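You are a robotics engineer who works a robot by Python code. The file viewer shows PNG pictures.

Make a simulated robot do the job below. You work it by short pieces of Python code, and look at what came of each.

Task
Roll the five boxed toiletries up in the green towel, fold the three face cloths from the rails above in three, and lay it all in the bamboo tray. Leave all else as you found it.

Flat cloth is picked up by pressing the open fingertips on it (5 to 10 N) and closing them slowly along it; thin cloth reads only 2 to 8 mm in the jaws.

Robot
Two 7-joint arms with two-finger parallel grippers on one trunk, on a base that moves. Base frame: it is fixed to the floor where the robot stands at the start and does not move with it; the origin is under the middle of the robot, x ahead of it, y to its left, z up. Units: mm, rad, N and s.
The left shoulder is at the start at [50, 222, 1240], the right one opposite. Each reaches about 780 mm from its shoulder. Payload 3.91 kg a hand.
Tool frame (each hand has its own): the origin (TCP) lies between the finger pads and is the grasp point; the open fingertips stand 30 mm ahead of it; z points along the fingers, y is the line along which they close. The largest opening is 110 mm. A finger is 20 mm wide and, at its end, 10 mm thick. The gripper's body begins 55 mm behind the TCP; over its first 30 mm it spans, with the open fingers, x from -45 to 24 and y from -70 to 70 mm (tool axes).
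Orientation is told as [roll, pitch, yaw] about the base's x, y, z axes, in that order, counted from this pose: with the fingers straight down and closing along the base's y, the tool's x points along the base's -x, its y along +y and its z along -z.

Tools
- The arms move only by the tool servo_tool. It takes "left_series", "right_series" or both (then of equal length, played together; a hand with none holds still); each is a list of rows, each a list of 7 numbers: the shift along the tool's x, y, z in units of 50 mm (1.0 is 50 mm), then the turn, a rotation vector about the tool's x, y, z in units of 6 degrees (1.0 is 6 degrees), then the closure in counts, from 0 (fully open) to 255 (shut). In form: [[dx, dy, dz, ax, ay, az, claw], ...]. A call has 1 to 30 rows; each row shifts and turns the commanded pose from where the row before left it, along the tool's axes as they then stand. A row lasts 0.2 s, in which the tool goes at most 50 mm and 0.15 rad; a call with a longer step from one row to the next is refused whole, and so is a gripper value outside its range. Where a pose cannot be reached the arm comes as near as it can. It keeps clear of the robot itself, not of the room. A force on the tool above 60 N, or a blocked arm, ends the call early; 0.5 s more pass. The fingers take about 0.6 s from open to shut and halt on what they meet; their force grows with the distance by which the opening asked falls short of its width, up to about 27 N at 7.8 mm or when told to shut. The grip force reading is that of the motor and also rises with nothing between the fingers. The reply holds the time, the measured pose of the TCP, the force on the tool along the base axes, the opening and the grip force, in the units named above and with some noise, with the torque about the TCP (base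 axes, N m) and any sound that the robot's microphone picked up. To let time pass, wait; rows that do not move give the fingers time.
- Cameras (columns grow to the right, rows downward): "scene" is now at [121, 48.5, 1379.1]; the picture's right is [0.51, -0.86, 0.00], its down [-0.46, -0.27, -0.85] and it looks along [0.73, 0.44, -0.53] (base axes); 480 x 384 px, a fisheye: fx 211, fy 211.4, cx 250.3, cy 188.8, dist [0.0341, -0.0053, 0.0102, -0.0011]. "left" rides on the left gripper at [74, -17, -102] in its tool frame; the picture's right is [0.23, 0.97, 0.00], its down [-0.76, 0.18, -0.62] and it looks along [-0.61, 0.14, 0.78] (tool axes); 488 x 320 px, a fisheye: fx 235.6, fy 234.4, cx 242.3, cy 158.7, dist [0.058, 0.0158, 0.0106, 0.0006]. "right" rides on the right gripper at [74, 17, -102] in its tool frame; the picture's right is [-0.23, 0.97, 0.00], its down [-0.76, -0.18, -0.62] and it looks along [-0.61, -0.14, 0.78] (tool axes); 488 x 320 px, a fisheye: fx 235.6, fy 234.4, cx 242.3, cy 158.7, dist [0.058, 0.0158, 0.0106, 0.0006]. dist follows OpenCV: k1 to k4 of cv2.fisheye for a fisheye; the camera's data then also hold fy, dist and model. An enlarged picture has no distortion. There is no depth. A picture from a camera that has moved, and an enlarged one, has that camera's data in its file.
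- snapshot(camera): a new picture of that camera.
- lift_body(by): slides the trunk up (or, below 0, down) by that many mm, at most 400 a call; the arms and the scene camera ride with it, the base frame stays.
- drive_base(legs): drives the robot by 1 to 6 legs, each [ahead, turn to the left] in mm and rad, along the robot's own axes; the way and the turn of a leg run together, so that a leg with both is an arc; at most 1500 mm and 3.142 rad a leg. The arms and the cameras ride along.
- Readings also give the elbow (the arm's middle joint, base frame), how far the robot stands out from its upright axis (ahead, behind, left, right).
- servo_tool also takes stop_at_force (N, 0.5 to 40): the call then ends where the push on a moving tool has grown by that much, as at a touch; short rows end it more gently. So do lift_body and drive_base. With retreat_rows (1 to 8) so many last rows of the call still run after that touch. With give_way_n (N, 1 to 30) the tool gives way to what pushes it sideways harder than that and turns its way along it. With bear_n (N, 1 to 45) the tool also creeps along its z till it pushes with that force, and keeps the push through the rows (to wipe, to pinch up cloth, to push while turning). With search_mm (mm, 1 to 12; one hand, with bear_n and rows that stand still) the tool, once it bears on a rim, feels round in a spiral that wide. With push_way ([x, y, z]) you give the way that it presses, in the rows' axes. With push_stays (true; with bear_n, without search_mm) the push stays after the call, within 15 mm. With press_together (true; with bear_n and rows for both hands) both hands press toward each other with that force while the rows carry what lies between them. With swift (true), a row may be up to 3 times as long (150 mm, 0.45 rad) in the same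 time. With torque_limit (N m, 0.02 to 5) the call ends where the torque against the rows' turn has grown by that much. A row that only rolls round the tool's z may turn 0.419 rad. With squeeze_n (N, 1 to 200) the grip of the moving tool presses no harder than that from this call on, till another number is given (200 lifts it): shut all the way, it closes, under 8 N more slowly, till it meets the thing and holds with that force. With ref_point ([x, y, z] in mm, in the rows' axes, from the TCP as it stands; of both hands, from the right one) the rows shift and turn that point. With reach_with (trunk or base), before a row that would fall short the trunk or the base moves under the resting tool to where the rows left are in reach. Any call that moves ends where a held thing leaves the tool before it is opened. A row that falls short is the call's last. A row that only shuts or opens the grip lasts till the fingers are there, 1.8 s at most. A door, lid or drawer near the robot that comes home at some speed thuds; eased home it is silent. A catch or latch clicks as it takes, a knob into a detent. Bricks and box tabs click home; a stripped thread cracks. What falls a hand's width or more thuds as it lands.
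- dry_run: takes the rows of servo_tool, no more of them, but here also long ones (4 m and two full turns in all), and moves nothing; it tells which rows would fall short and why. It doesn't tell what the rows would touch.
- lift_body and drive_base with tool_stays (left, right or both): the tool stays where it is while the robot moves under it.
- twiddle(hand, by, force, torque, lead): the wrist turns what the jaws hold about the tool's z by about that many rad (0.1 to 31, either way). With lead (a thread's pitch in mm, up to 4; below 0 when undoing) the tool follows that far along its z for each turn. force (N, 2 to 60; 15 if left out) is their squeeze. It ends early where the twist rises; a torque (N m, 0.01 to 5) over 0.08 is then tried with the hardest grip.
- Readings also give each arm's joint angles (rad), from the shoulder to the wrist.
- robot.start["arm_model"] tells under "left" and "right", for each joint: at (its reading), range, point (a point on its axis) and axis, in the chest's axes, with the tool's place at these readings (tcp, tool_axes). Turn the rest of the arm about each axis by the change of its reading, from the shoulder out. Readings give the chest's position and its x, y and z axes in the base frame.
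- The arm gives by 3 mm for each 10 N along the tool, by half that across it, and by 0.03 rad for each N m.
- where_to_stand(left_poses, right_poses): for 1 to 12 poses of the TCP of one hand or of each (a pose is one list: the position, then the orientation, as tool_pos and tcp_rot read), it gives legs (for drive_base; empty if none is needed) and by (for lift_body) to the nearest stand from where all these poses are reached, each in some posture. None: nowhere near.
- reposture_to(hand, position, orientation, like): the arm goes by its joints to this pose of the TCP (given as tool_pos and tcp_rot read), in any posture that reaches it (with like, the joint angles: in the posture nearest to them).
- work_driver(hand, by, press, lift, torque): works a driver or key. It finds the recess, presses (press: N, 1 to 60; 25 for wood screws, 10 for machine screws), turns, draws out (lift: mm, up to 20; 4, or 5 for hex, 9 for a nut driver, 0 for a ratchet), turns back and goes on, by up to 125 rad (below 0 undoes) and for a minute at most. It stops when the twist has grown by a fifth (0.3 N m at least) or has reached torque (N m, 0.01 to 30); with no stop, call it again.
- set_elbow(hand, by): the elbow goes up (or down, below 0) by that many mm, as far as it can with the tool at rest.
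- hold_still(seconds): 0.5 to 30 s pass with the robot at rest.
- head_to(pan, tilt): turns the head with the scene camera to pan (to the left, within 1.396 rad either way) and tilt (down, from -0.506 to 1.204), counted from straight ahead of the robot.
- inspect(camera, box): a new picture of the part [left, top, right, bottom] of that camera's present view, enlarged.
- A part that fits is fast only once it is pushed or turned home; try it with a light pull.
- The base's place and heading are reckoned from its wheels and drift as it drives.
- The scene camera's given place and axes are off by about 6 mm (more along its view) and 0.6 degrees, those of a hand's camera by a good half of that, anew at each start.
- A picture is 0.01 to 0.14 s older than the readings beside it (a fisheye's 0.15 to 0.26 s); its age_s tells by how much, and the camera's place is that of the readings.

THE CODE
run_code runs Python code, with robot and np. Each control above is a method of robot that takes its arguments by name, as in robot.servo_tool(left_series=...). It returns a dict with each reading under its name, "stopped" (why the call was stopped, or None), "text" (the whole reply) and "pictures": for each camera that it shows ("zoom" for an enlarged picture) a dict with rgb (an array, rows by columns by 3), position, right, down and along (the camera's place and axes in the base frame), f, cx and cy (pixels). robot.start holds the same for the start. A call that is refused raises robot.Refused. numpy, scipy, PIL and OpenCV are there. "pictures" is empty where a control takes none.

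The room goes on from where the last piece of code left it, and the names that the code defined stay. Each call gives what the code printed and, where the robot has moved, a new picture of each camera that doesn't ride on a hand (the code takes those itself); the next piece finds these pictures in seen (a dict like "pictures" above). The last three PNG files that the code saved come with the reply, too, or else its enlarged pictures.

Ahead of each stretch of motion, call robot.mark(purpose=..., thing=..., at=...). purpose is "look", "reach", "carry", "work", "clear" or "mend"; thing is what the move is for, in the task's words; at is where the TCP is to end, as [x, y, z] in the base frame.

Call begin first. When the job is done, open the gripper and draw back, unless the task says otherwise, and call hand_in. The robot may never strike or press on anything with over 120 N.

Request:
begin()

```text
The code runs in /workdir/runs/start0.
time: 0.0
left_tool_pos: [249.8, 233.2, 1438.0]
left_tcp_rot: [0.002, 0.003, 0.002]
left_wrist_force: [0.0, 0.0, 0.0]
left_ft_torque: [0.0, 0.0, 0.0]
left_opening: 109.9
left_gripper_force: 0.1
left_joint angles: [0.082, 2.531, 0.721, 1.602, -0.424, 2.002, -2.48]
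left_elbow: [44.0, 382.0, 1492.0]
right_tool_pos: [341.0, 14.8, 1439.0]
right_tcp_rot: [0.0, -0.002, -0.002]
right_wrist_force: [0.0, 0.0, 0.0]
right_ft_torque: [0.0, 0.0, 0.0]
right_opening: 109.9
right_gripper_force: 0.0
right_joint angles: [2.782, -0.079, -2.168, 0.942, -0.269, 1.916, -2.279]
right_elbow: [164.0, -182.0, 1513.0]
trunk travel left (down, up): [-482.0, 0.0]
robot x, y, heading: [-2.1, -2.2, -0.003]
stands out: [390.0, 290.0, 460.0, 290.0]
chest position: [0.0, -0.0, 1240.5]
chest axes: [[1.0, 0.0, 0.0], [0.0, 1.0, 0.0], [0.0, 0.0, 1.0]]
head pan, tilt: [0.539, 0.56]
at 0 s; pictures: scene
```

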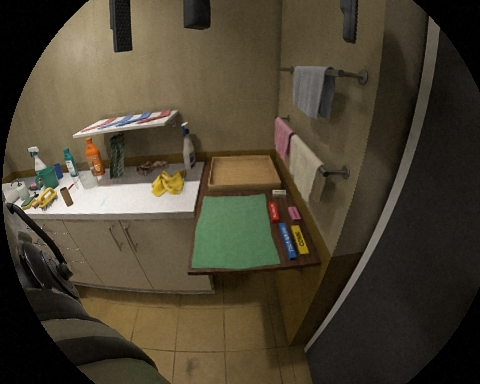

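```python
import numpy as np, cv2
from PIL import Image
print(robot.start.keys())
for k,v in robot.start.items():
    if k not in ('pictures',): print(k, v)
p=robot.start['pictures']['scene']
print({k:v for k,v in p.items() if k!='rgb'})
r1=robot.inspect(camera='scene',box=[180,140,340,280])
r2=robot.inspect(camera='scene',box=[260,50,380,215])
print(r1['text']); print({k:(v if k!='rgb' else v.shape) for k,v in r1['pictures']['zoom'].items()})
```

```text
dict_keys(['stopped', 'text', 'time', 'left_tool_pos', 'left_tcp_rot', 'left_wrist_force', 'left_ft_torque', 'left_opening', 'left_gripper_force', 'left_joint angles', 'left_elbow', 'right_tool_pos', 'right_tcp_rot', 'right_wrist_force', 'right_ft_torque', 'right_opening', 'right_gripper_force', 'right_joint angles', 'right_elbow', 'trunk travel left (down, up)', 'robot x, y, heading', 'stands out', 'chest position', 'chest axes', 'head pan, tilt', 'pictures', 'arm_model'])
stopped None
text time: 0.0
left_tool_pos: [249.8, 233.2, 1438.0]
left_tcp_rot: [0.002, 0.003, 0.002]
left_wrist_force: [0.0, 0.0, 0.0]
left_ft_torque: [0.0, 0.0, 0.0]
left_opening: 109.9
left_gripper_force: 0.1
left_joint angles: [0.082, 2.531, 0.721, 1.602, -0.424, 2.002, -2.48]
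left_elbow: [44.0, 382.0, 1492.0]
right_tool_pos: [341.0, 14.8, 1439.0]
right_tcp_rot: [0.0, -0.002, -0.002]
right_wrist_force: [0.0, 0.0, 0.0]
right_ft_torque: [0.0, 0.0, 0.0]
right_opening: 109.9
right_gripper_force: 0.0
right_joint angles: [2.782, -0.079, -2.168, 0.942, -0.269, 1.916, -2.279]
right_elbow: [164.0, -182.0, 1513.0]
trunk travel left (down, up): [-482.0, 0.0]
robot x, y, heading: [-2.1, -2.2, -0.003]
stands out: [390.0, 290.0, 460.0, 290.0]
chest position: [0.0, -0.0, 1240.5]
chest axes: [[1.0, 0.0, 0.0], [0.0, 1.0, 0.0], [0.0, 0.0, 1.0]]
head pan, tilt: [0.539, 0.56]
time 0.0
left_tool_pos [249.8, 233.2, 1438.0]
left_tcp_rot [0.002, 0.003, 0.002]
left_wrist_force [0.0, 0.0, 0.0]
left_ft_torque [0.0, 0.0, 0.0]
left_opening 109.9
left_gripper_force 0.1
left_joint angles [0.082, 2.531, 0.721, 1.602, -0.424, 2.002, -2.48]
left_elbow [44.0, 382.0, 1492.0]
right_tool_pos [341.0, 14.8, 1439.0]
right_tcp_rot [0.0, -0.002, -0.002]
right_wrist_force [0.0, 0.0, 0.0]
right_ft_torque [0.0, 0.0, 0.0]
right_opening 109.9
right_gripper_force 0.0
right_joint angles [2.782, -0.079, -2.168, 0.942, -0.269, 1.916, -2.279]
right_elbow [164.0, -182.0, 1513.0]
trunk travel left (down, up) [-482.0, 0.0]
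robot x, y, heading [-2.1, -2.2, -0.003]
stands out [390.0, 290.0, 460.0, 290.0]
chest position [0.0, -0.0, 1240.5]
chest axes [[1.0, 0.0, 0.0], [0.0, 1.0, 0.0], [0.0, 0.0, 1.0]]
head pan, tilt [0.539, 0.56]
arm_model {'left': {'at': [0.08238, 2.53003, 0.721, 1.60134, -0.42481, 2.00242, -2.48011], 'range': [[-1.15192, 2.96706], [-0.40143, 2.56563], [-2.56563, 2.56563], [0.03491, 2.51327], [-2.86234, 2.86234], [-2.00713, 2.00713], [-3.00197, 3.00197]], 'point': [[50.0, 157.8, 0.0], [50.0, 222.2, 0.0], [44.0, 273.5, 72.9], [44.3, 382.3, 251.6], [109.6, 342.0, 306.4], [250.5, 232.8, 387.6], [250.3, 232.9, 332.6]], 'axis': [[0.0, -1.0, 0.0], [0.9966, 0.0, 0.0824], [0.0674, -0.5741, -0.816], [0.6934, 0.615, -0.3754], [-0.7191, 0.5578, -0.4144], [0.6131, 0.79, -0.0004], [0.0037, -0.0023, 1.0]], 'slides': [False, False, False, False, False, False, False], 'tcp': [249.8, 233.2, 197.6], 'tool_axes': [[-1.0, -0.0015, 0.0037], [-0.0015, 1.0, 0.0023], [-0.0037, 0.0023, -1.0]]}, 'right': {'at': [2.78223, -0.07889, -2.1677, 0.94213, -0.26896, 1.91585, -2.28027], 'range': [[-1.15192, 2.96706], [-0.40143, 2.56563], [-2.56563, 2.56563], [0.03491, 2.51327], [-2.86234, 2.86234], [-2.00713, 2.00713], [-3.00197, 3.00197]], 'point': [[50.0, -157.8, 0.0], [50.0, -222.2, 0.0], [81.3, -215.2, 83.3], [164.4, -182.3, 272.6], [220.6, -125.0, 322.0], [340.7, 14.7, 388.5], [340.8, 14.7, 333.5]], 'axis': [[0.0, -1.0, 0.0], [0.9362, 0.0, -0.3516], [0.3505, 0.0788, 0.9332], [-0.7898, 0.5604, 0.2493], [0.6132, 0.7132, 0.3396], [-0.7581, 0.6521, -0.0007], [0.0015, 0.0007, -1.0]], 'slides': [False, False, False, False, False, False, False], 'tcp': [341.0, 14.8, 198.5], 'tool_axes': [[-1.0, 0.001, -0.0015], [0.001, 1.0, 0.0007], [0.0015, 0.0007, -1.0]]}}
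{'position': array([ 121. ,   48.5, 1379.1]), 'right': array([ 0.5141, -0.8577,  0.    ]), 'down': array([-0.4563, -0.2735, -0.8467]), 'along': array([ 0.7263,  0.4353, -0.532 ]), 'f': 211.0, 'cx': 250.3, 'cy': 188.8, 'fy': 211.4, 'dist': array([ 0.0341, -0.0053,  0.0102, -0.0011]), 'model': 'fisheye', 'age_s': 0.182}
2.69 times; it has an f, cx and cy of its own
{'position': array([ 121. ,   48.5, 1379.1]), 'right': array([ 0.5141, -0.8577,  0.    ]), 'down': array([-0.4563, -0.2735, -0.8467]), 'along': array([ 0.7263,  0.4353, -0.532 ]), 'f': 568.2, 'cx': 208.0, 'cy': 172.6, 'age_s': 0.182, 'rgb': (480, 480, 3)}
at 0 s; pictures: 002_zoom.png, 003_zoom.png
```

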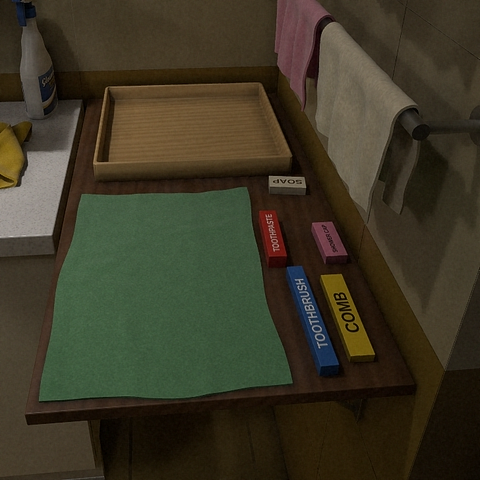

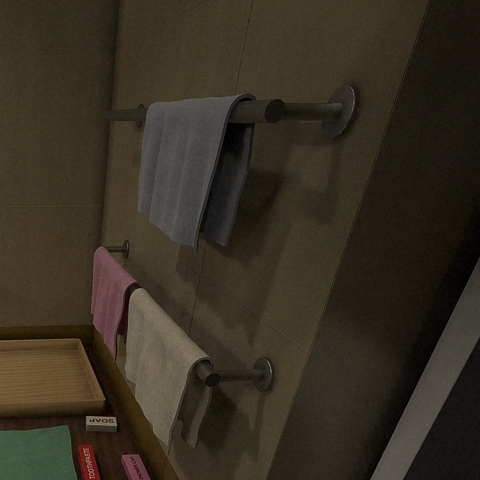

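```python
from scipy.spatial.transform import Rotation as Rot
def ray(p,u,v):
    if p.get('model')=='fisheye':
        x=(u-p['cx'])/p['f']; y=(v-p['cy'])/p.get('fy',p['f'])
        td=np.hypot(x,y); k=p['dist']; t=td
        for i in range(20):
            g=t*(1+k[0]*t**2+k[1]*t**4+k[2]*t**6+k[3]*t**8)-td
            dg=1+3*k[0]*t**2+5*k[1]*t**4+7*k[2]*t**6+9*k[3]*t**8
            t-=g/dg
        s=np.sin(t)/max(td,1e-9)
        d=np.array([x*s,y*s,np.cos(t)])
    else:
        d=np.array([(u-p['cx'])/p['f'],(v-p['cy'])/p['f'],1.0])
    w=d[0]*np.array(p['right'])+d[1]*np.array(p['down'])+d[2]*np.array(p['along'])
    return np.array(p['position'],float), w/np.linalg.norm(w)
def proj(p,X):
    X=np.atleast_2d(np.array(X,float))-p['position']
    x=X@p['right']; y=X@p['down']; z=X@p['along']
    if p.get('model')=='fisheye':
        r=np.hypot(x,y); t=np.arctan2(r,z); k=p['dist']
        td=t*(1+k[0]*t**2+k[1]*t**4+k[2]*t**6+k[3]*t**8)
        s=td/np.maximum(r,1e-9)
        return np.stack([p['cx']+p['f']*x*s,p['cy']+p.get('fy',p['f'])*y*s],-1)
    return np.stack([p['cx']+p['f']*x/z,p['cy']+p['f']*y/z],-1)
def onz(p,u,v,z):
    o,d=ray(p,u,v); return o+d*(z-o[2])/d[2]
def tri(obs):
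    A=np.zeros((3,3)); b=np.zeros(3); rs=[]
    for p,u,v in obs:
        o,d=ray(p,u,v); M=np.eye(3)-np.outer(d,d); A+=M; b+=M@o; rs.append((o,M))
    X=np.linalg.solve(A,b)
    return X,[round(float(np.linalg.norm(M@(X-o))),1) for o,M in rs]
def save(p,name,sc=2,gain=1.0,gam=1.0):
    im=np.clip((p['rgb']/255.*gain),0,1)**gam*255
    im=cv2.resize(im.astype(np.uint8),None,fx=sc,fy=sc,interpolation=cv2.INTER_CUBIC)
    Image.fromarray(im).save(name)
np.set_printoptions(precision=1,suppress=True,linewidth=160)
Z1=r1['pictures']['zoom']; Z2=r2['pictures']['zoom']; S0=robot.start['pictures']['scene']
L0=robot.snapshot(camera='left')['pictures']['left']
R0=robot.snapshot(camera='right')['pictures']['right']
save(L0,'L0.png',2,1.2,0.8); save(R0,'R0.png',2,1.2,0.8); save(S0,'S0.png',2,1.2,0.8)
for q in (L0,R0): print({k:(np.round(v,3).tolist() if k not in('model',) else v) for k,v in q.items() if k!='rgb'})
```

```text
{'position': [175.7, 215.1, 1539.6], 'right': [-0.23, 0.973, 0.002], 'down': [0.763, 0.179, 0.621], 'along': [0.604, 0.145, -0.784], 'f': 235.6, 'cx': 242.3, 'cy': 158.7, 'fy': 234.4, 'dist': [0.058, 0.016, 0.011, 0.001], 'model': 'fisheye', 'age_s': 0.159}
{'position': [267.1, 32.2, 1541.0], 'right': [0.227, 0.974, 0.001], 'down': [0.76, -0.177, 0.625], 'along': [0.609, -0.141, -0.781], 'f': 235.6, 'cx': 242.3, 'cy': 158.7, 'fy': 234.4, 'dist': [0.058, 0.016, 0.011, 0.001], 'model': 'fisheye', 'age_s': 0.21}
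at 0 s; pictures: L0.png, R0.png, S0.png
```

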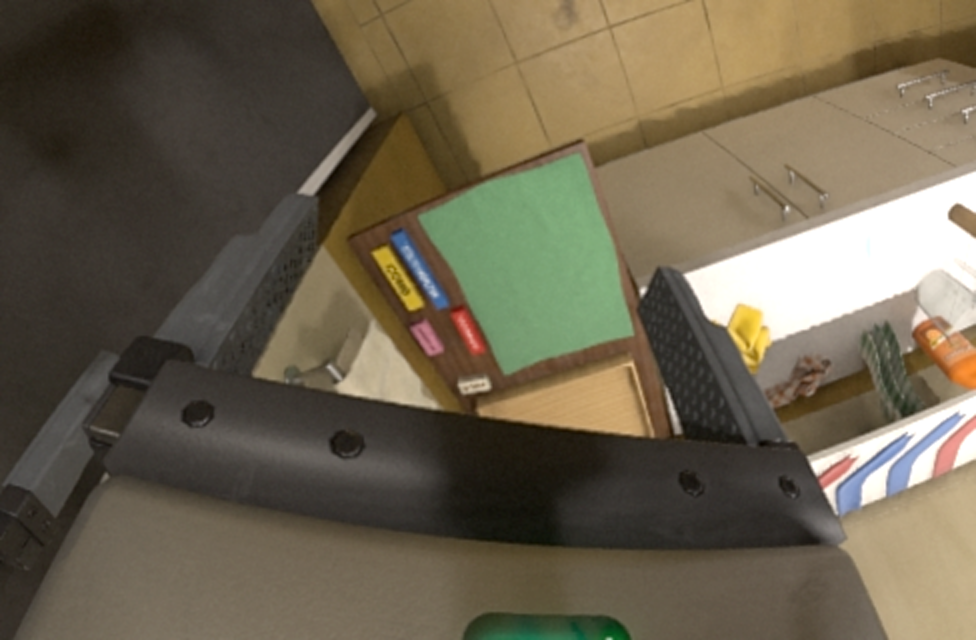

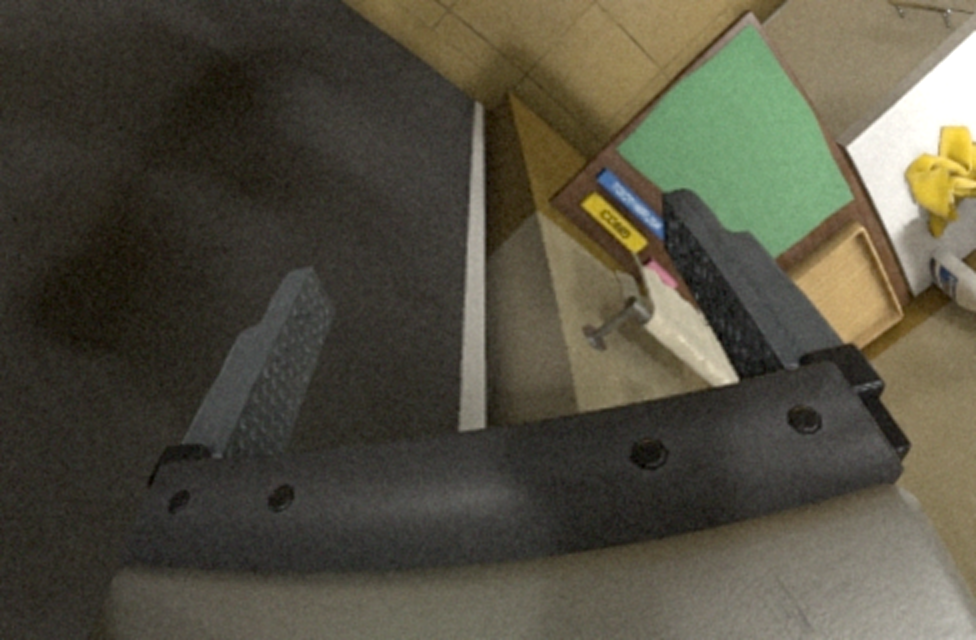

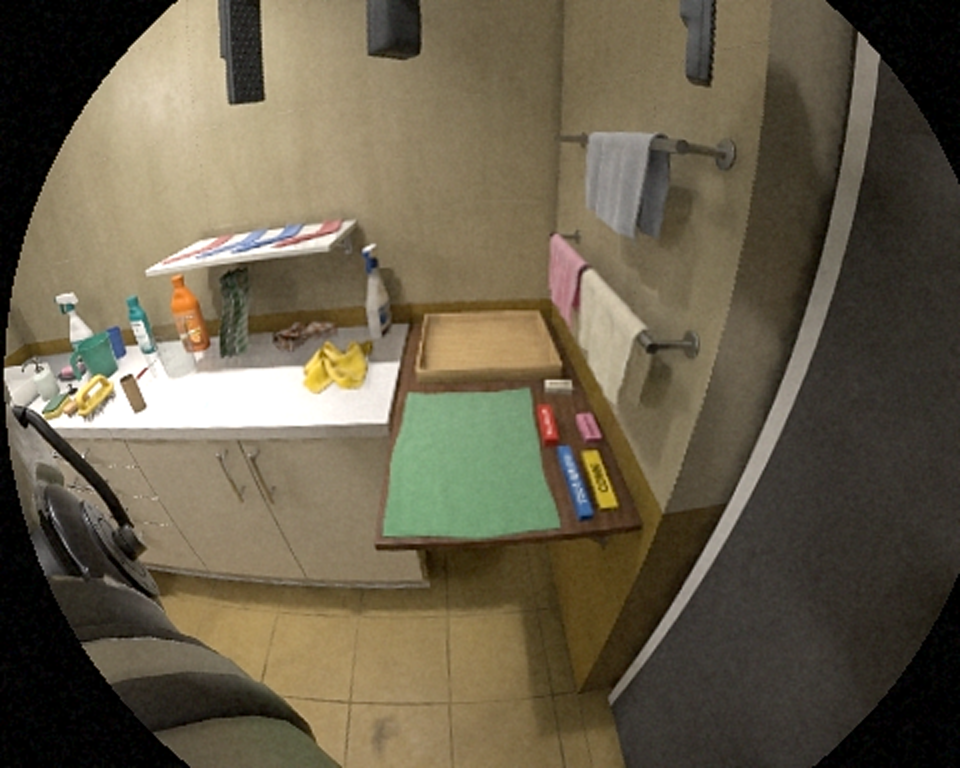

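```python
ZL=robot.inspect(camera='left',box=[165,60,345,230])['pictures']['zoom']
ZR=robot.inspect(camera='right',box=[265,0,465,200])['pictures']['zoom']
save(ZL,'ZL.png',2,1.1,0.9); save(ZR,'ZR.png',2,1.1,0.9); save(Z1,'Z1.png',2,1.5,0.8)
```

```text
at 0 s; pictures: ZL.png, ZR.png, Z1.png
```

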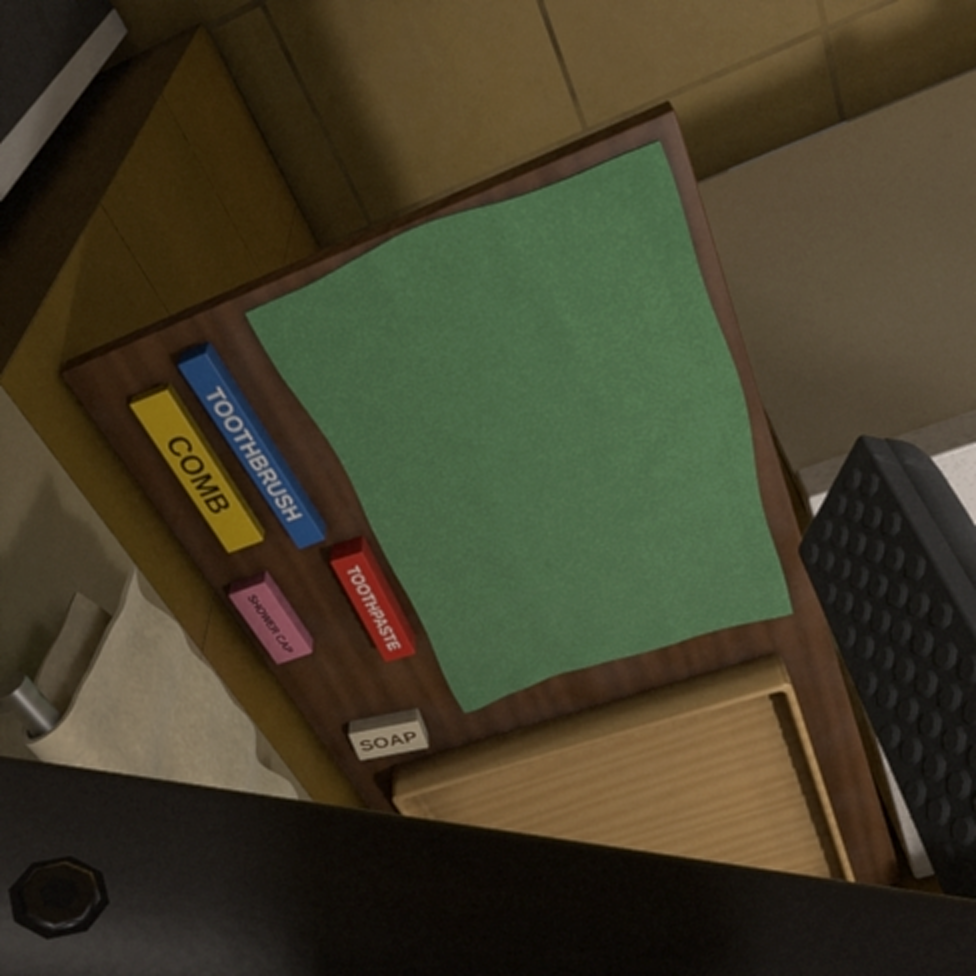

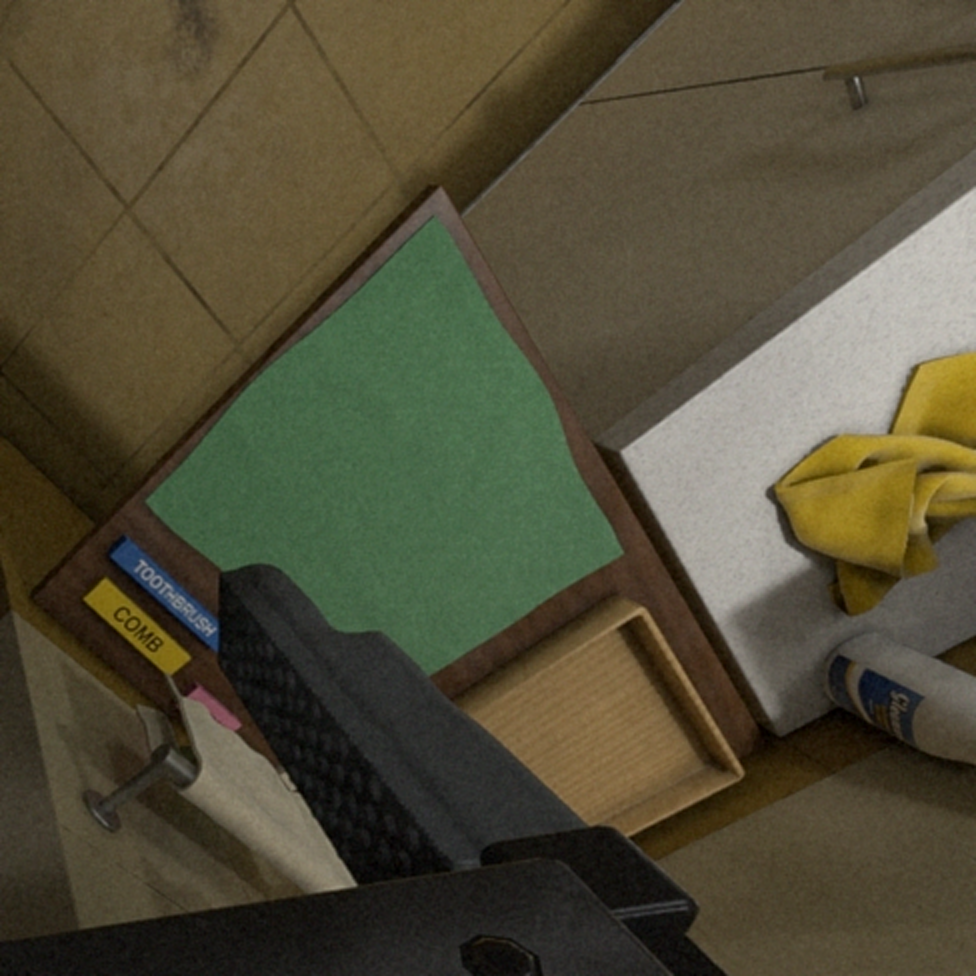

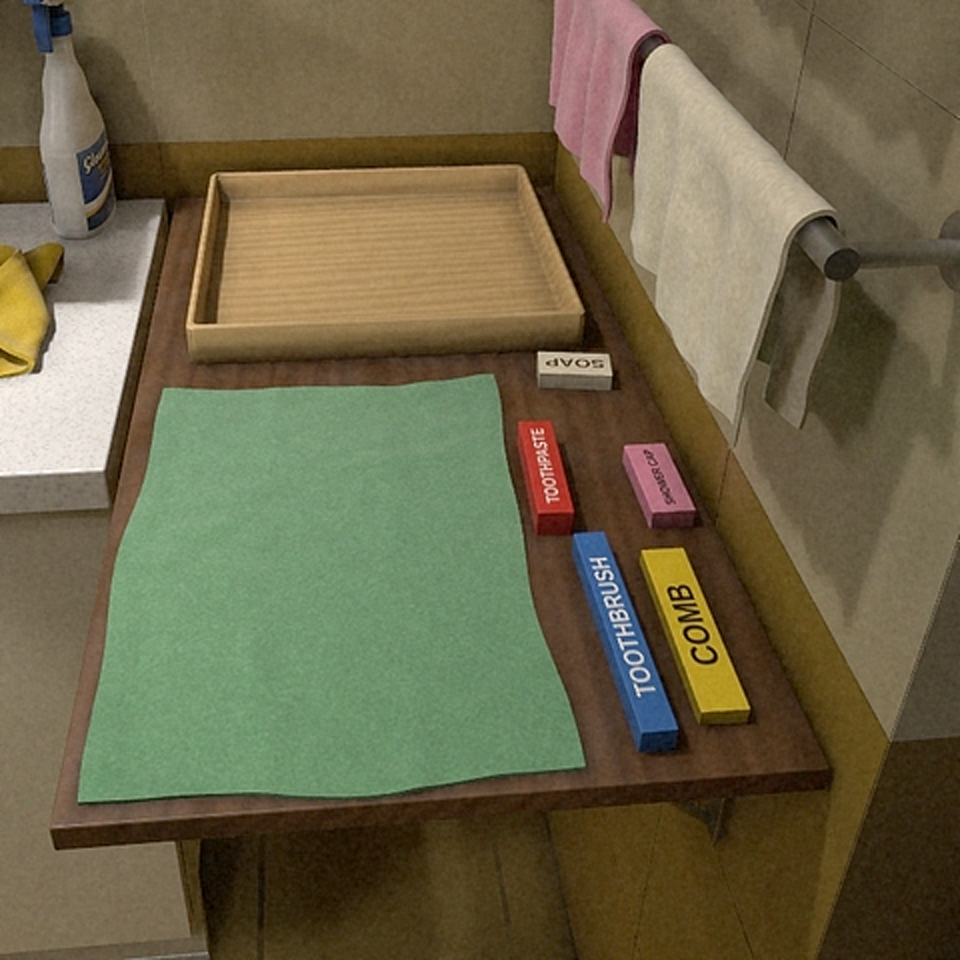

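```python
def h(p,U,V,sc=2): return (p,(U+.5)/sc-.5,(V+.5)/sc-.5)
pts={
'towel NL':[h(Z1,79,802),h(ZL,660,142),h(ZR,435,218)],
'towel NR':[h(Z1,585,767),h(ZL,246,314),h(ZR,147,502)],
'towel FL':[h(Z1,162,389),h(ZL,792,613),h(ZR,624,553)],
'towel FR':[h(Z1,494,374),h(ZL,466,713)],
'table NL':[h(Z1,51,828),h(ZL,674,110),h(ZR,441,188)],
'table NR':[h(Z1,832,770),h(ZL,62,374),h(ZR,32,598)],
'tray NL top':[h(Z1,188,329),h(ZL,790,682),h(ZR,646,608)],
'tray NR top':[h(Z1,585,315),h(ZL,393,797)],
'tray FL top':[h(Z1,212,174),h(ZR,745,776)],
'comb NR':[h(Z1,750,709),h(ZL,131,404),h(ZR,84,600)],
'comb FR':[h(Z1,683,548),h(ZL,228,553),h(ZR,172,678)],
'brush NR':[h(Z1,678,731),h(ZL,179,365),h(ZR,110,555)],
'soap FL':[h(Z1,537,353),h(ZL,429,747)],
}
for k,o in pts.items():
    X,e=tri(o); print(k,X,e)
```

```text
towel NL [370.  417.  823.2] [1.3, 0.6, 1.6]
towel NR [545.4 187.6 813.1] [0.9, 1.3, 1.1]
towel FL [702.1 654.8 824.7] [1.9, 1.8, 1.3]
towel FR [893.  432.4 807. ] [3.2, 3.2]
table NL [351.2 419.2 821. ] [1.7, 0.2, 1.8]
table NR [627.7  64.1 800.5] [2.3, 2.6, 2.4]
tray NL top [749.2 664.9 857.9] [4.3, 3.4, 1.4]
tray NR top [985.6 386.4 836. ] [3.5, 3.5]
tray FL top [1001.3  841.7  873.5] [2.4, 2.4]
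comb NR [633.2 117.1 816.1] [1.3, 0.9, 0.9]
comb FR [749.6 203.4 818.8] [2.6, 0.3, 2.6]
brush NR [587.2 147.5 825. ] [0.9, 2.2, 2.2]
soap FL [934.  408.8 815.3] [2.4, 2.4]
at 0 s; pictures: none, as the robot has not moved
```

```python
Z3=robot.inspect(camera='scene',box=[265,105,360,215])['pictures']['zoom']
Z4=robot.inspect(camera='scene',box=[190,230,370,384])['pictures']['zoom']
save(Z2,'Z2.png',2,1.8,0.8); save(Z3,'Z3.png',2,1.8,0.8); save(Z4,'Z4.png',2,1.8,0.8)
```

```text
at 0 s; pictures: Z2.png, Z3.png, Z4.png
```

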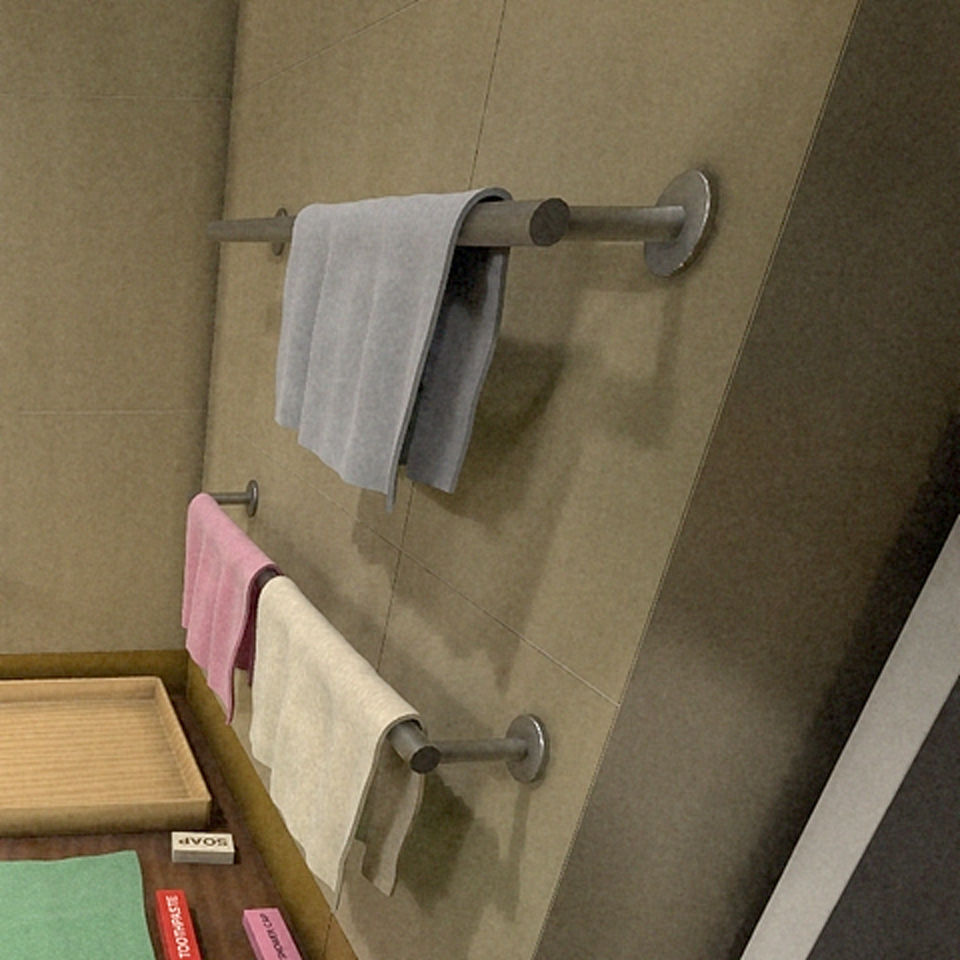

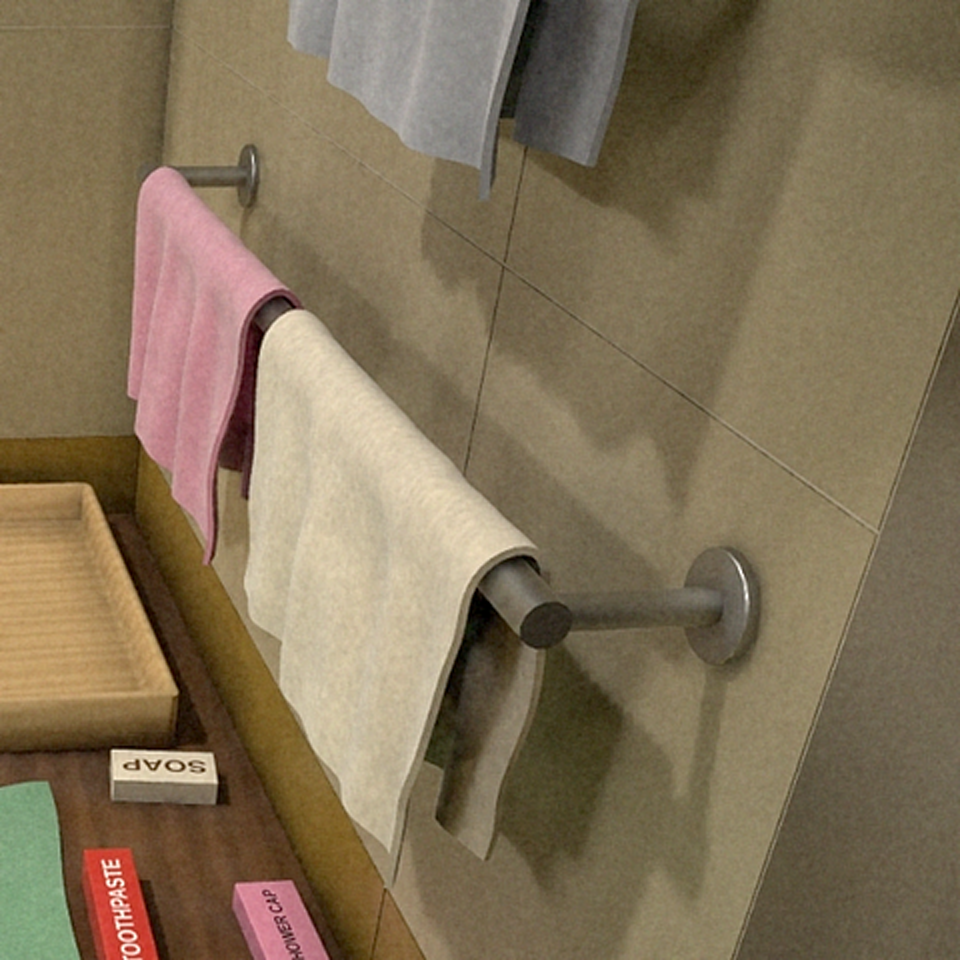

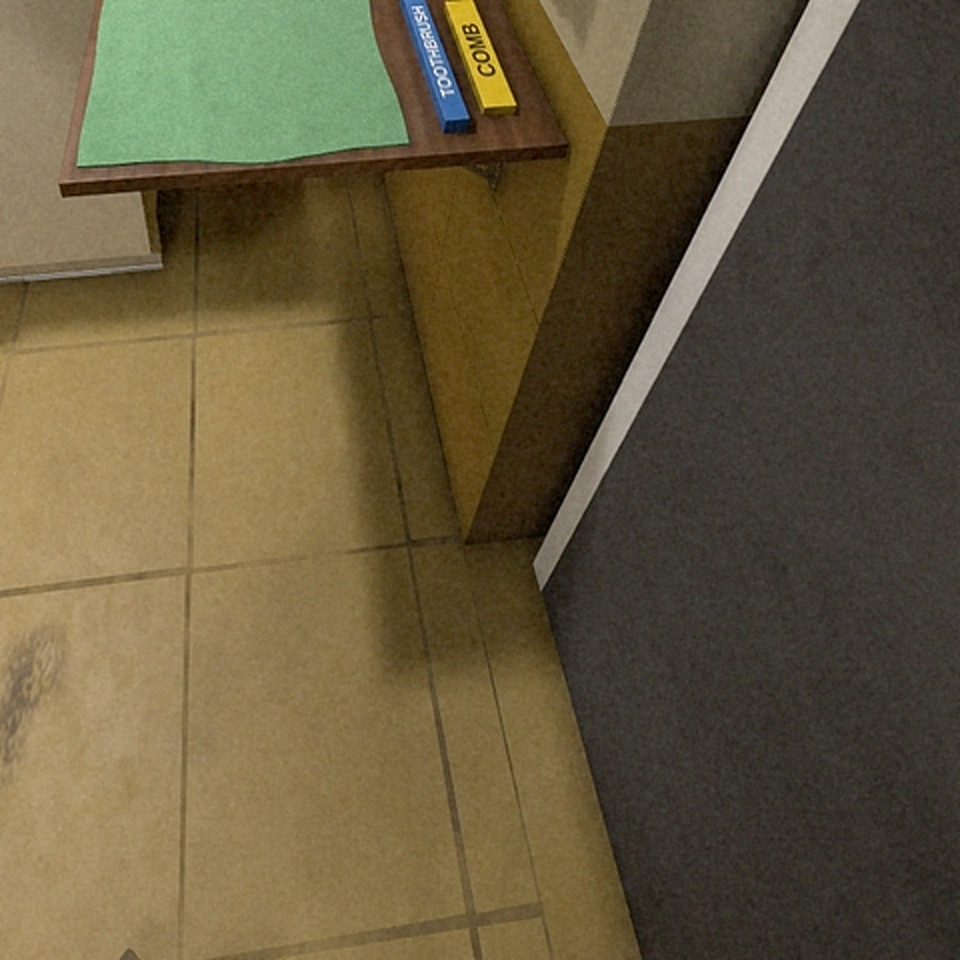

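```python
TH=0.662
def room(X,th=None):
    th=TH if th is None else th
    c,s=np.cos(th),np.sin(th); X=np.array(X,float)
    return np.array([X[0]*c+X[1]*s,-X[0]*s+X[1]*c,X[2]])
for n,(U,V) in {'t1':(189,571),'t2':(409,544),'t3':(195,335),'t4':(372,318),'t5':(474,916),'wallcorner':(465,544),'door':(541,590),'door2':(640,955),'wallfar':(386,176),'cab':(162,267),'cab2':(2,281),'sill':(541,908)}.items():
    X=onz(*h(Z4,U,V),0); print(n,X,room(X),'ZL',proj(ZL,X)[0]*2,'ZR',proj(ZR,X)[0]*2,'L0',proj(L0,X)[0]*2,'R0',proj(R0,X)[0]*2)
print(room(tri([h(Z1,106,472),h(ZR,622,452),h(ZL,812,497)])[0]))
print('rail end',room(tri([h(Z3,545,624),h(ZR,178,772)])[0]),tri([h(Z3,545,624),h(ZR,178,772)])[1])
print('rail plate',room(tri([h(Z3,718,605),h(ZR,101,809),h(L0,293,376)])[0]))
```

```text
t1 [346.7 361.5   0. ] [495.7  72.    0. ] ZL [ 499.8 -129.9] ZR [132.4 198.1] L0 [516.8  59.4] R0 [597.9  -3.3]
t2 [530.9 110.5   0. ] [ 486.6 -239.2    0. ] ZL [258.2 -13.9] ZR [  1.2 360.5] L0 [425.8  97.7] R0 [527.9  69.6]
t3 [597.1 544.3   0. ] [805.5  62.3   0. ] ZL [582.2 124.6] ZR [241.3 339.5] L0 [550.2 146. ] R0 [663.6  67.7]
t4 [781.4 292.    0. ] [ 795.8 -250.     0. ] ZL [362.8 215.5] ZR [109.8 474.1] L0 [464.7 178.7] R0 [595.2 132.9]
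t5 [283.6 -74.1   0. ] [ 178.1 -232.8    0. ] ZL [ 120.1 -306.7] ZR [-131.2  226.3] L0 [381.1  10.1] R0 [450.6   5.1]
wallcorner [571.9  42.    0. ] [ 476.9 -318.4    0. ] ZL [197.6   7.8] ZR [-30.7 393.7] L0 [402.8 105.8] R0 [509.2  86.4]
door [579.2 -64.3   0. ] [ 417.3 -406.8    0. ] ZL [109.3  -7.7] ZR [-84.  411.6] L0 [370.4 102.2] R0 [476.9  95.8]
door2 [ 350.3 -231.5    0. ] [ 134.  -397.9    0. ] ZL [ -32.7 -273.3] ZR [-206.1  297.4] L0 [328.3  24. ] R0 [406.3  39.6]
wallfar [1053.8  393.1    0. ] [1072.8 -337.8    0. ] ZL [391.4 400.3] ZR [164.3 586.8] L0 [475.8 250.1] R0 [630.7 199.6]
cab [660.9 671.5   0. ] [934.1 123.4   0. ] ZL [657.  193.8] ZR [310.8 360.2] L0 [579.7 172.1] R0 [701.2  82. ]
cab2 [488.2 908.7   0. ] [943.6 416.6   0. ] ZL [878.5 106.9] ZR [469.4 208.7] L0 [659.3 145.2] R0 [765.3  23.5]
sill [ 325.6 -134.5    0. ] [ 174.2 -306.3    0. ] ZL [  60.2 -275.2] ZR [-158.   265.8] L0 [359.7  20.5] R0 [434.7  23.6]
[856.5 124.8 816. ]
rail end [ 564.3 -280.8 1134.4] [6.9, 6.9]
rail plate [ 541.4 -328.4 1145.8]
at 0 s; pictures: none, as the robot has not moved
```

```python
from scipy.optimize import least_squares
camof={id(Z1):0,id(Z2):0,id(Z3):0,id(Z4):0,id(S0):0,id(ZL):1,id(L0):1,id(ZR):2,id(R0):2}
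P=dict(pts)
P['t1']=[h(Z4,189,571),h(ZR,128,207)]
P['t2']=[h(Z4,409,544),h(ZL,262,4),h(ZR,2,373)]
P['wc']=[h(Z4,465,544),h(ZL,202,26)]
P['door']=[h(Z4,541,590),h(ZL,113,11),h(R0,474,103)]
P['counter']=[h(Z1,106,472),h(ZR,622,452)]
P['rail']=[h(Z3,545,624),h(ZR,178,772)]
P['cream FN']=[h(Z3,392,885),h(ZL,136,573),h(ZR,167,675)]
P['cream BN']=[h(Z3,487,860),h(ZL,77,594),h(ZR,137,706)]
P['cream BN2']=[h(Z3,437,820),h(ZL,108,617)]
P['tray FR top']=[h(Z1,522,165)]
P.pop('tray FR top')
names=list(P)
zgrp={'towel NL':'c','towel NR':'c','towel FL':'c','towel FR':'c','table NL':'t','table NR':'t','t1':'f','t2':'f','wc':'f','door':'f','tray NL top':'r','tray NR top':'r','tray FL top':'r'}
def corr(p,c):
    R=Rot.from_rotvec(c[3:6]).as_matrix(); q=dict(p)
    for k in('right','down','along'): q[k]=R@np.array(p[k])
    q['position']=np.array(p['position'])+c[:3]; return q
def res(x):
    C=x[:18].reshape(3,6); zt,zr=x[18:20]; X=x[20:].reshape(-1,3); r=[]
    for i,n in enumerate(names):
        for p,u,v in P[n]:
            q=corr(p,C[camof[id(p)]]); e=(proj(q,X[i])[0]-[u,v])/p['f']/0.002
            r+=list(e)
        g=zgrp.get(n)
        if g: r.append((X[i,2]-{'c':zt+3,'t':zt,'f':0,'r':zr}[g])/0.7)
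    r+=list(C[0,:3]/4)+list(C[0,3:]/0.007)
    for j in(1,2): r+=list(C[j,:3]/2.2)+list(C[j,3:]/0.004)
    return np.array(r)
x0=np.r_[np.zeros(18),815,855,np.array([tri(P[n])[0] for n in names]).ravel()]
s=least_squares(res,x0,loss='soft_l1')
C=s.x[:18].reshape(3,6)
np.set_printoptions(precision=4); print(C, s.x[18:20], s.cost); np.set_printoptions(precision=1)
XX=dict(zip(names,s.x[20:].reshape(-1,3)))
d=XX['table NL']-XX['table NR']; TH=np.arctan2(d[1],d[0])-np.pi/2; print('TH',TH)
for n in names: print(n,XX[n],room(XX[n]))
```

```text
[[ 2.8199  2.6944 -0.4269 -0.0066 -0.0081  0.0111]
 [-0.8625 -1.2935  1.5834 -0.0027  0.0008 -0.0041]
 [ 0.1059  0.4481 -1.1695  0.0026  0.0018  0.0005]] [835.6726 874.6926] 23.764358676550334
TH 0.6432695743304828
towel NL [366.  409.1 838.6] [538.3 107.8 838.6]
towel NR [532.8 184.6 838.7] [ 537.  -171.9  838.7]
towel FL [690.7 643.4 838.7] [938.6 100.5 838.7]
towel FR [859.7 418.9 838.7] [ 939.1 -180.5  838.7]
table NL [348.  411.6 835.6] [525.3 120.6 835.6]
table NR [607.1  66.  835.7] [ 525.3 -311.3  835.7]
tray NL top [734.3 651.3 874.7] [978.1  80.7 874.7]
tray NR top [937.8 372.4 874.7] [ 973.7 -264.5  874.7]
tray FL top [998.2 845.7 874.7] [1306.    78.   874.7]
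comb NR [614.3 116.8 847.2] [ 561.6 -275.   847.2]
comb FR [726.1 199.6 848.6] [ 700.7 -275.8  848.6]
brush NR [571.2 145.9 853.9] [ 544.6 -225.9  853.9]
soap FL [892.6 394.4 852.1] [ 950.8 -219.8  852.1]
t1 [355.9 357.8   0. ] [499.4  72.8   0. ]
t2 [546.1 109.8  -0. ] [ 502.8 -239.7   -0. ]
wc [587.5  41.   -0. ] [ 494.6 -319.6   -0. ]
door [596.3 -66.9  -0. ] [ 437.  -411.2   -0. ]
counter [588.2 612.1 833.2] [837.8 137.  833.2]
rail [ 608.4  125.5 1142.5] [ 562.1 -264.5 1142.5]
cream FN [ 604.1  153.2 1031. ] [ 575.3 -239.8 1031. ]
cream BN [ 616.6  125.1 1045.3] [ 568.4 -269.7 1045.3]
cream BN2 [ 621.4  144.9 1052.8] [ 584.1 -256.8 1052.8]
at 0 s; pictures: none, as the robot has not moved
```

```python
import time
TH=0.645
def base(X,th=None):
    th=TH if th is None else th
    c,s=np.cos(th),np.sin(th); X=np.array(X,float)
    return np.array([X[0]*c-X[1]*s,X[0]*s+X[1]*c,X[2]])
def endpose(legs,x=0,y=0,a=0):
    for d,t in legs:
        if abs(t)<1e-6: x+=d*np.cos(a); y+=d*np.sin(a)
        else:
            r=d/t; x+=r*(np.sin(a+t)-np.sin(a)); y+=-r*(np.cos(a+t)-np.cos(a)); a+=t
    return x,y,a
def ws(L=None,R=None):
    kw={}
    if L: kw['left_poses']=[list(base(p[:3]))+[p[3],p[4],p[5]+TH] for p in L]
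    if R: kw['right_poses']=[list(base(p[:3]))+[p[3],p[4],p[5]+TH] for p in R]
    r=robot.where_to_stand(**kw); print(r['text'])
    if r.get('legs') is not None:
        x,y,a=endpose(r['legs']); print('   ->',room([x,y,0])[:2],round(a-TH,3))
    return r
for u in (800,950,1050,1150,1250):
    print(u); r=ws(L=[[u,-20,900,0,0,0]],R=[[u,-160,900,0,0,0]])
print('R only')
for u in (950,1050,1150,1250):
    print(u); r=ws(R=[[u,-100,900,0,0,0]])
print('L only')
for u in (950,1050,1150,1250):
    print(u); r=ws(L=[[u,-100,900,0,0,0]])
```

```text
800
legs: [[0.0, 0.644], [375.0, 0.0], [0.0, -0.12]]
by: 0.0
   -> [375.   -0.4] -0.121
950
legs: [[0.0, 1.052], [604.7, 0.0], [0.0, -1.052]]
by: -300.0
   -> [555.3 239.4] -0.645
1050
legs: None
by: None
1150
legs: None
by: None
1250
legs: None
by: None
R only
950
legs: [[0.0, 1.211], [640.8, 0.0], [0.0, -0.688]]
by: 0.0
   -> [540.9 343.6] -0.122
1050
legs: [[0.0, 1.211], [640.8, 0.0], [0.0, -0.164]]
by: -100.0
   -> [540.9 343.6] 0.402
1150
legs: [[0.0, 1.211], [640.8, 0.0], [0.0, -0.164]]
by: -100.0
   -> [540.9 343.6] 0.402
1250
legs: None
by: None
L only
950
legs: [[0.0, 0.785], [318.2, 0.0], [0.0, -1.309]]
by: -100.0
   -> [315.1  44.4] -1.169
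1050
legs: [[0.0, 0.785], [424.3, 0.0], [0.0, -1.309]]
by: -300.0
   -> [420.1  59.2] -1.169
1150
legs: [[0.0, 1.052], [604.7, 0.0], [0.0, -2.1]]
by: -300.0
   -> [555.3 239.4] -1.693
1250
legs: None
by: None
at 0 s; pictures: scene
```

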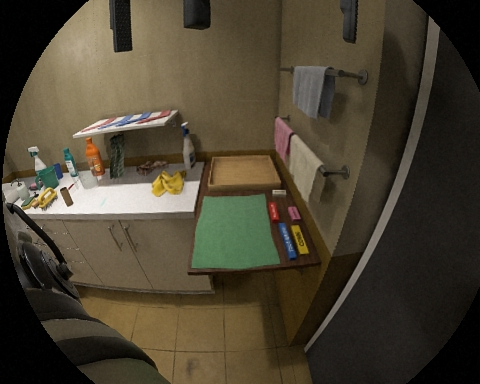

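```python
rng=np.random.default_rng(0); stands=[]
t0=time.time()
for i in range(120):
    u=rng.uniform(850,1300); v=rng.uniform(-300,500); z=rng.uniform(900,1400)
    pose=[list(base([u,v,z]))+[0,rng.uniform(-0.6,0),TH+rng.uniform(-1.5,0.5)]]
    r=robot.where_to_stand(**{('left_poses' if i%2 else 'right_poses'):pose})
    if r.get('legs') is not None:
        x,y,a=endpose(r['legs']); q=room([x,y,0]); stands.append((round(q[0]),round(q[1]),round(a-TH,2),r['by']))
    if time.time()-t0>100: break
print(i,time.time()-t0)
from collections import defaultdict
D=defaultdict(set)
for s_ in stands: D[s_[:2]].add((s_[2],s_[3]))
for k in sorted(D): print(k,sorted(D[k]))
Z5=robot.inspect(camera='scene',box=[120,290,330,384])['pictures']['zoom']; save(Z5,'Z5.png',2,1.8,0.8)
```

```text
119 16.373925924301147
(210, 30) [(-0.65, 0.0)]
(225, -76) [(-0.91, 0.0), (-0.65, 0.0)]
(255, 90) [(-0.65, 0.0)]
(300, 150) [(-0.65, 0.0)]
(315, 44) [(-1.17, 0.0), (-0.91, 0.0), (-0.65, 0.0), (0.93, 0.0)]
(360, 104) [(-0.65, 0.0)]
(375, 0) [(-0.12, 0.0)]
(405, 164) [(-0.65, -100.0), (-0.65, 0.0), (-0.12, 0.0)]
(450, 224) [(-1.17, 0.0), (-0.91, 0.0), (-0.65, -100.0), (-0.65, 0.0)]
(481, 389) [(0.93, 0.0)]
(495, 284) [(-1.69, 0.0), (-1.17, 0.0), (-0.91, -100.0), (-0.91, 0.0), (-0.65, 0.0)]
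(525, 450) [(-0.12, 0.0)]
(541, 344) [(-1.69, 0.0), (-1.17, 0.0), (-0.91, 0.0), (-0.65, 0.0), (-0.38, 0.0), (-0.12, 0.0), (0.4, -100.0), (0.4, 0.0), (0.93, -100.0), (0.93, 0.0)]
(555, 239) [(-1.69, -300.0)]
(556, 614) [(-0.65, 0.0), (-0.38, 0.0), (0.4, 0.0), (0.93, -100.0)]
at 0 s; pictures: scene, Z5.png
```

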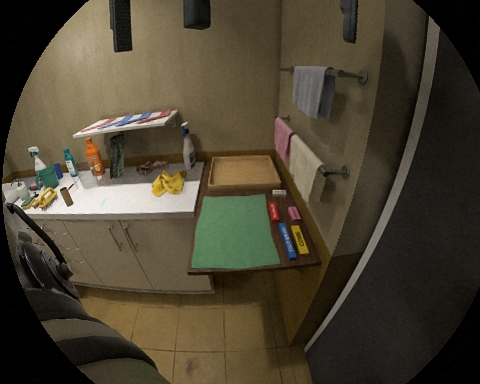

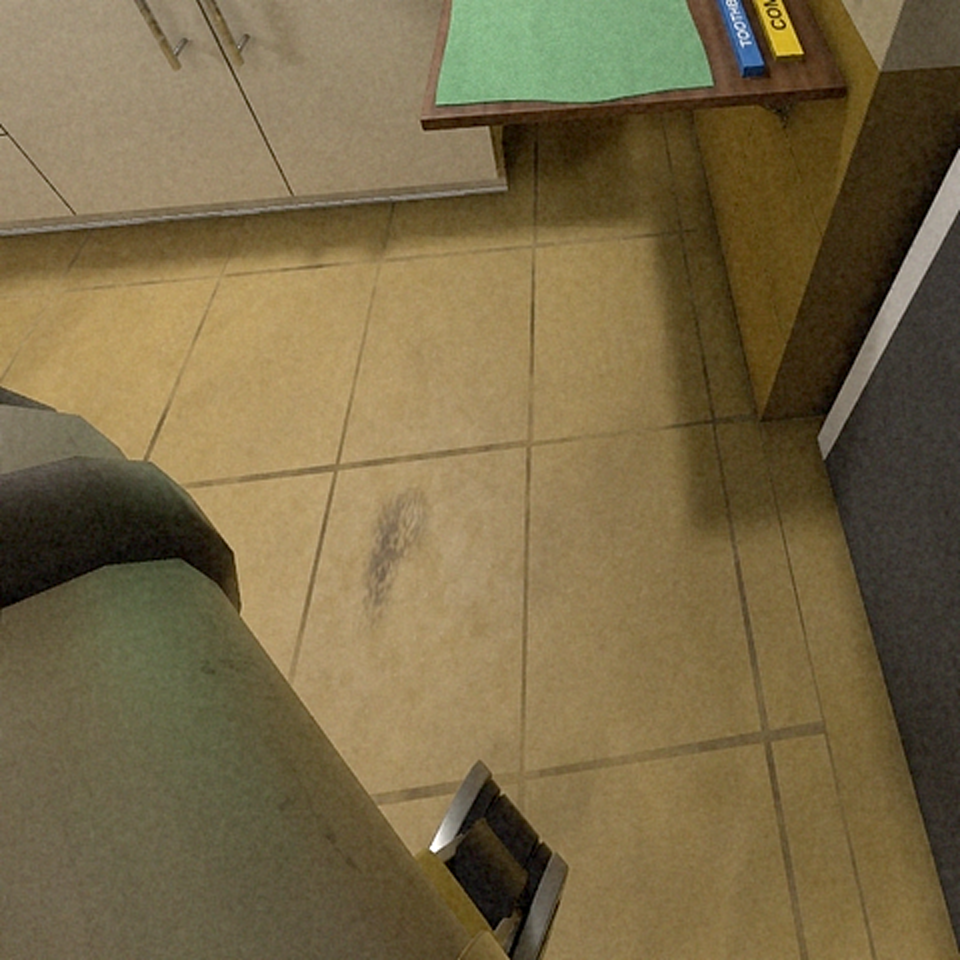

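```python
AM=robot.start['arm_model']
R0m=np.diag([-1.,1,-1])
def rpy2R(r): return Rot.from_euler('xyz',r).as_matrix()@R0m
def R2rpy(R): return Rot.from_matrix(R@R0m.T).as_euler('xyz')
def rodr(a,t):
    K=np.array([[0,-a[2],a[1]],[a[2],0,-a[0]],[-a[1],a[0],0]]); return np.eye(3)+np.sin(t)*K+(1-np.cos(t))*K@K
AMn={s:{'at':np.array(AM[s]['at']),'pt':np.array(AM[s]['point']),'ax':np.array(AM[s]['axis'])/np.linalg.norm(AM[s]['axis'],axis=1)[:,None],'tcp':np.array(AM[s]['tcp']),'R':Rot.from_matrix(np.array(AM[s]['tool_axes']).T).as_matrix(),'rng':np.array(AM[s]['range'])} for s in('left','right')}
def fk(side,q):
    m=AMn[side]; R=np.eye(3); t=np.zeros(3); P=[];A=[]
    for i in range(7):
        P.append(R@m['pt'][i]+t); A.append(R@m['ax'][i])
        Ri=rodr(m['ax'][i],q[i]-m['at'][i]); ti=m['pt'][i]-Ri@m['pt'][i]
        t=R@ti+t; R=R@Ri
    return R@m['tcp']+t, R@m['R'], np.array(P), np.array(A)
for s_ in('left','right'):
    p_,R_,P_,A_=fk(s_,np.zeros(7)); print(s_,p_,'\n',np.round(R_,2),'\n',P_,'\n',np.round(A_,2))
for z in (0,100,200,400,800,1000,1200): print(z,onz(*h(Z5,480,762),z),onz(*h(Z5,568,860),z))
r=robot.dry_run(right_series=[[0,0,6,0,0,0,0],[-3,0,2,0,0,0,0],[-3,0,0,0,0,0,0]]); print(r)
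```

```text
left [  50.1  222.2 -775.6] 
 [[-1. -0.  0.]
 [-0.  1.  0.]
 [-0.  0. -1.]] 
 [[  50.   157.8    0. ]
 [  50.   222.2    0. ]
 [  50.   222.2  -89.3]
 [  70.   222.2 -297.6]
 [  50.   222.3 -389.8]
 [  50.1  222.2 -585.6]
 [  50.   222.2 -640.6]] 
 [[ 0. -1.  0.]
 [ 1.  0.  0.]
 [-0. -0.  1.]
 [-0. -1. -0.]
 [-0. -0.  1.]
 [ 0. -1. -0.]
 [-0. -0.  1.]]
right [  50.1 -222.3 -775.6] 
 [[-1. -0.  0.]
 [-0.  1. -0.]
 [-0. -0. -1.]] 
 [[  50.  -157.8    0. ]
 [  50.  -222.2    0. ]
 [  50.  -222.2  -89.3]
 [  70.  -222.2 -297.6]
 [  50.  -222.3 -389.7]
 [  50.1 -222.3 -585.6]
 [  50.1 -222.3 -640.6]] 
 [[ 0. -1.  0.]
 [-1.  0. -0.]
 [ 0. -0. -1.]
 [ 0. -1.  0.]
 [ 0. -0. -1.]
 [ 0. -1.  0.]
 [ 0. -0. -1.]]
0 [ 77.1 228.7   0. ] [80.8 96.7  0. ]
100 [ 80.3 215.7 100. ] [ 83.7  93.2 100. ]
200 [ 83.5 202.6 200. ] [ 86.6  89.7 200. ]
400 [ 89.8 176.5 400. ] [ 92.5  82.7 400. ]
800 [102.6 124.2 800. ] [104.1  68.7 800. ]
1000 [ 108.9   98.  1000. ] [ 110.    61.7 1000. ]
1200 [ 115.3   71.9 1200. ] [ 115.8   54.8 1200. ]
{'stopped': None, 'text': 'right hand would fall short: row 3 (row 3: the arm is stretched; short by 54.0 mm and 0.0 rad; no clear posture reaches the last pose from here; it does with the base 100.0 mm ahead and 0.0 to the left; with reach_with the robot looks for a place from which the rows are in reach)', 'right hand would fall short': 'row 3 (row 3: the arm is stretched; short by 54.0 mm and 0.0 rad; no clear posture reaches the last pose from here; it does with the base 100.0 mm ahead and 0.0 to the left; with reach_with the robot looks for a place from which the rows are in reach)', 'pictures': {}}
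at 0 s; pictures: scene
```

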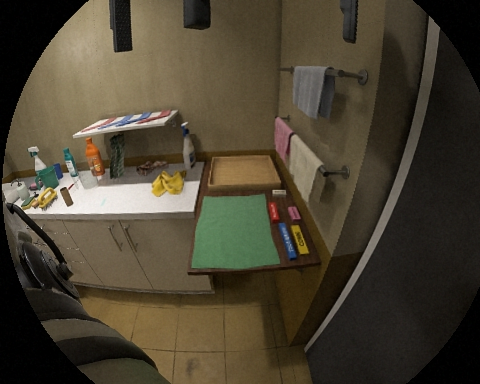

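```python
Z6=robot.inspect(camera='scene',box=[190,324,290,384])['pictures']['zoom']; save(Z6,'Z6.png',2,2.0,0.8)
for uv in [(200,383),(230,383),(250,383),(280,383),(320,383),(360,370),(200,340),(150,330)]:
    print(uv,onz(S0,*uv,0))
```

```text
(200, 383) [100.  365.8   0. ]
(230, 383) [199.1 227.5   0. ]
(250, 383) [258.9 133.1   0. ]
(280, 383) [340.2 -13.9   0. ]
(320, 383) [ 435.4 -223.7    0. ]
(360, 370) [ 596.4 -431.9    0. ]
(200, 340) [319.9 534.5   0. ]
(150, 330) [158.5 844.9   0. ]
at 0 s; pictures: Z6.png
```

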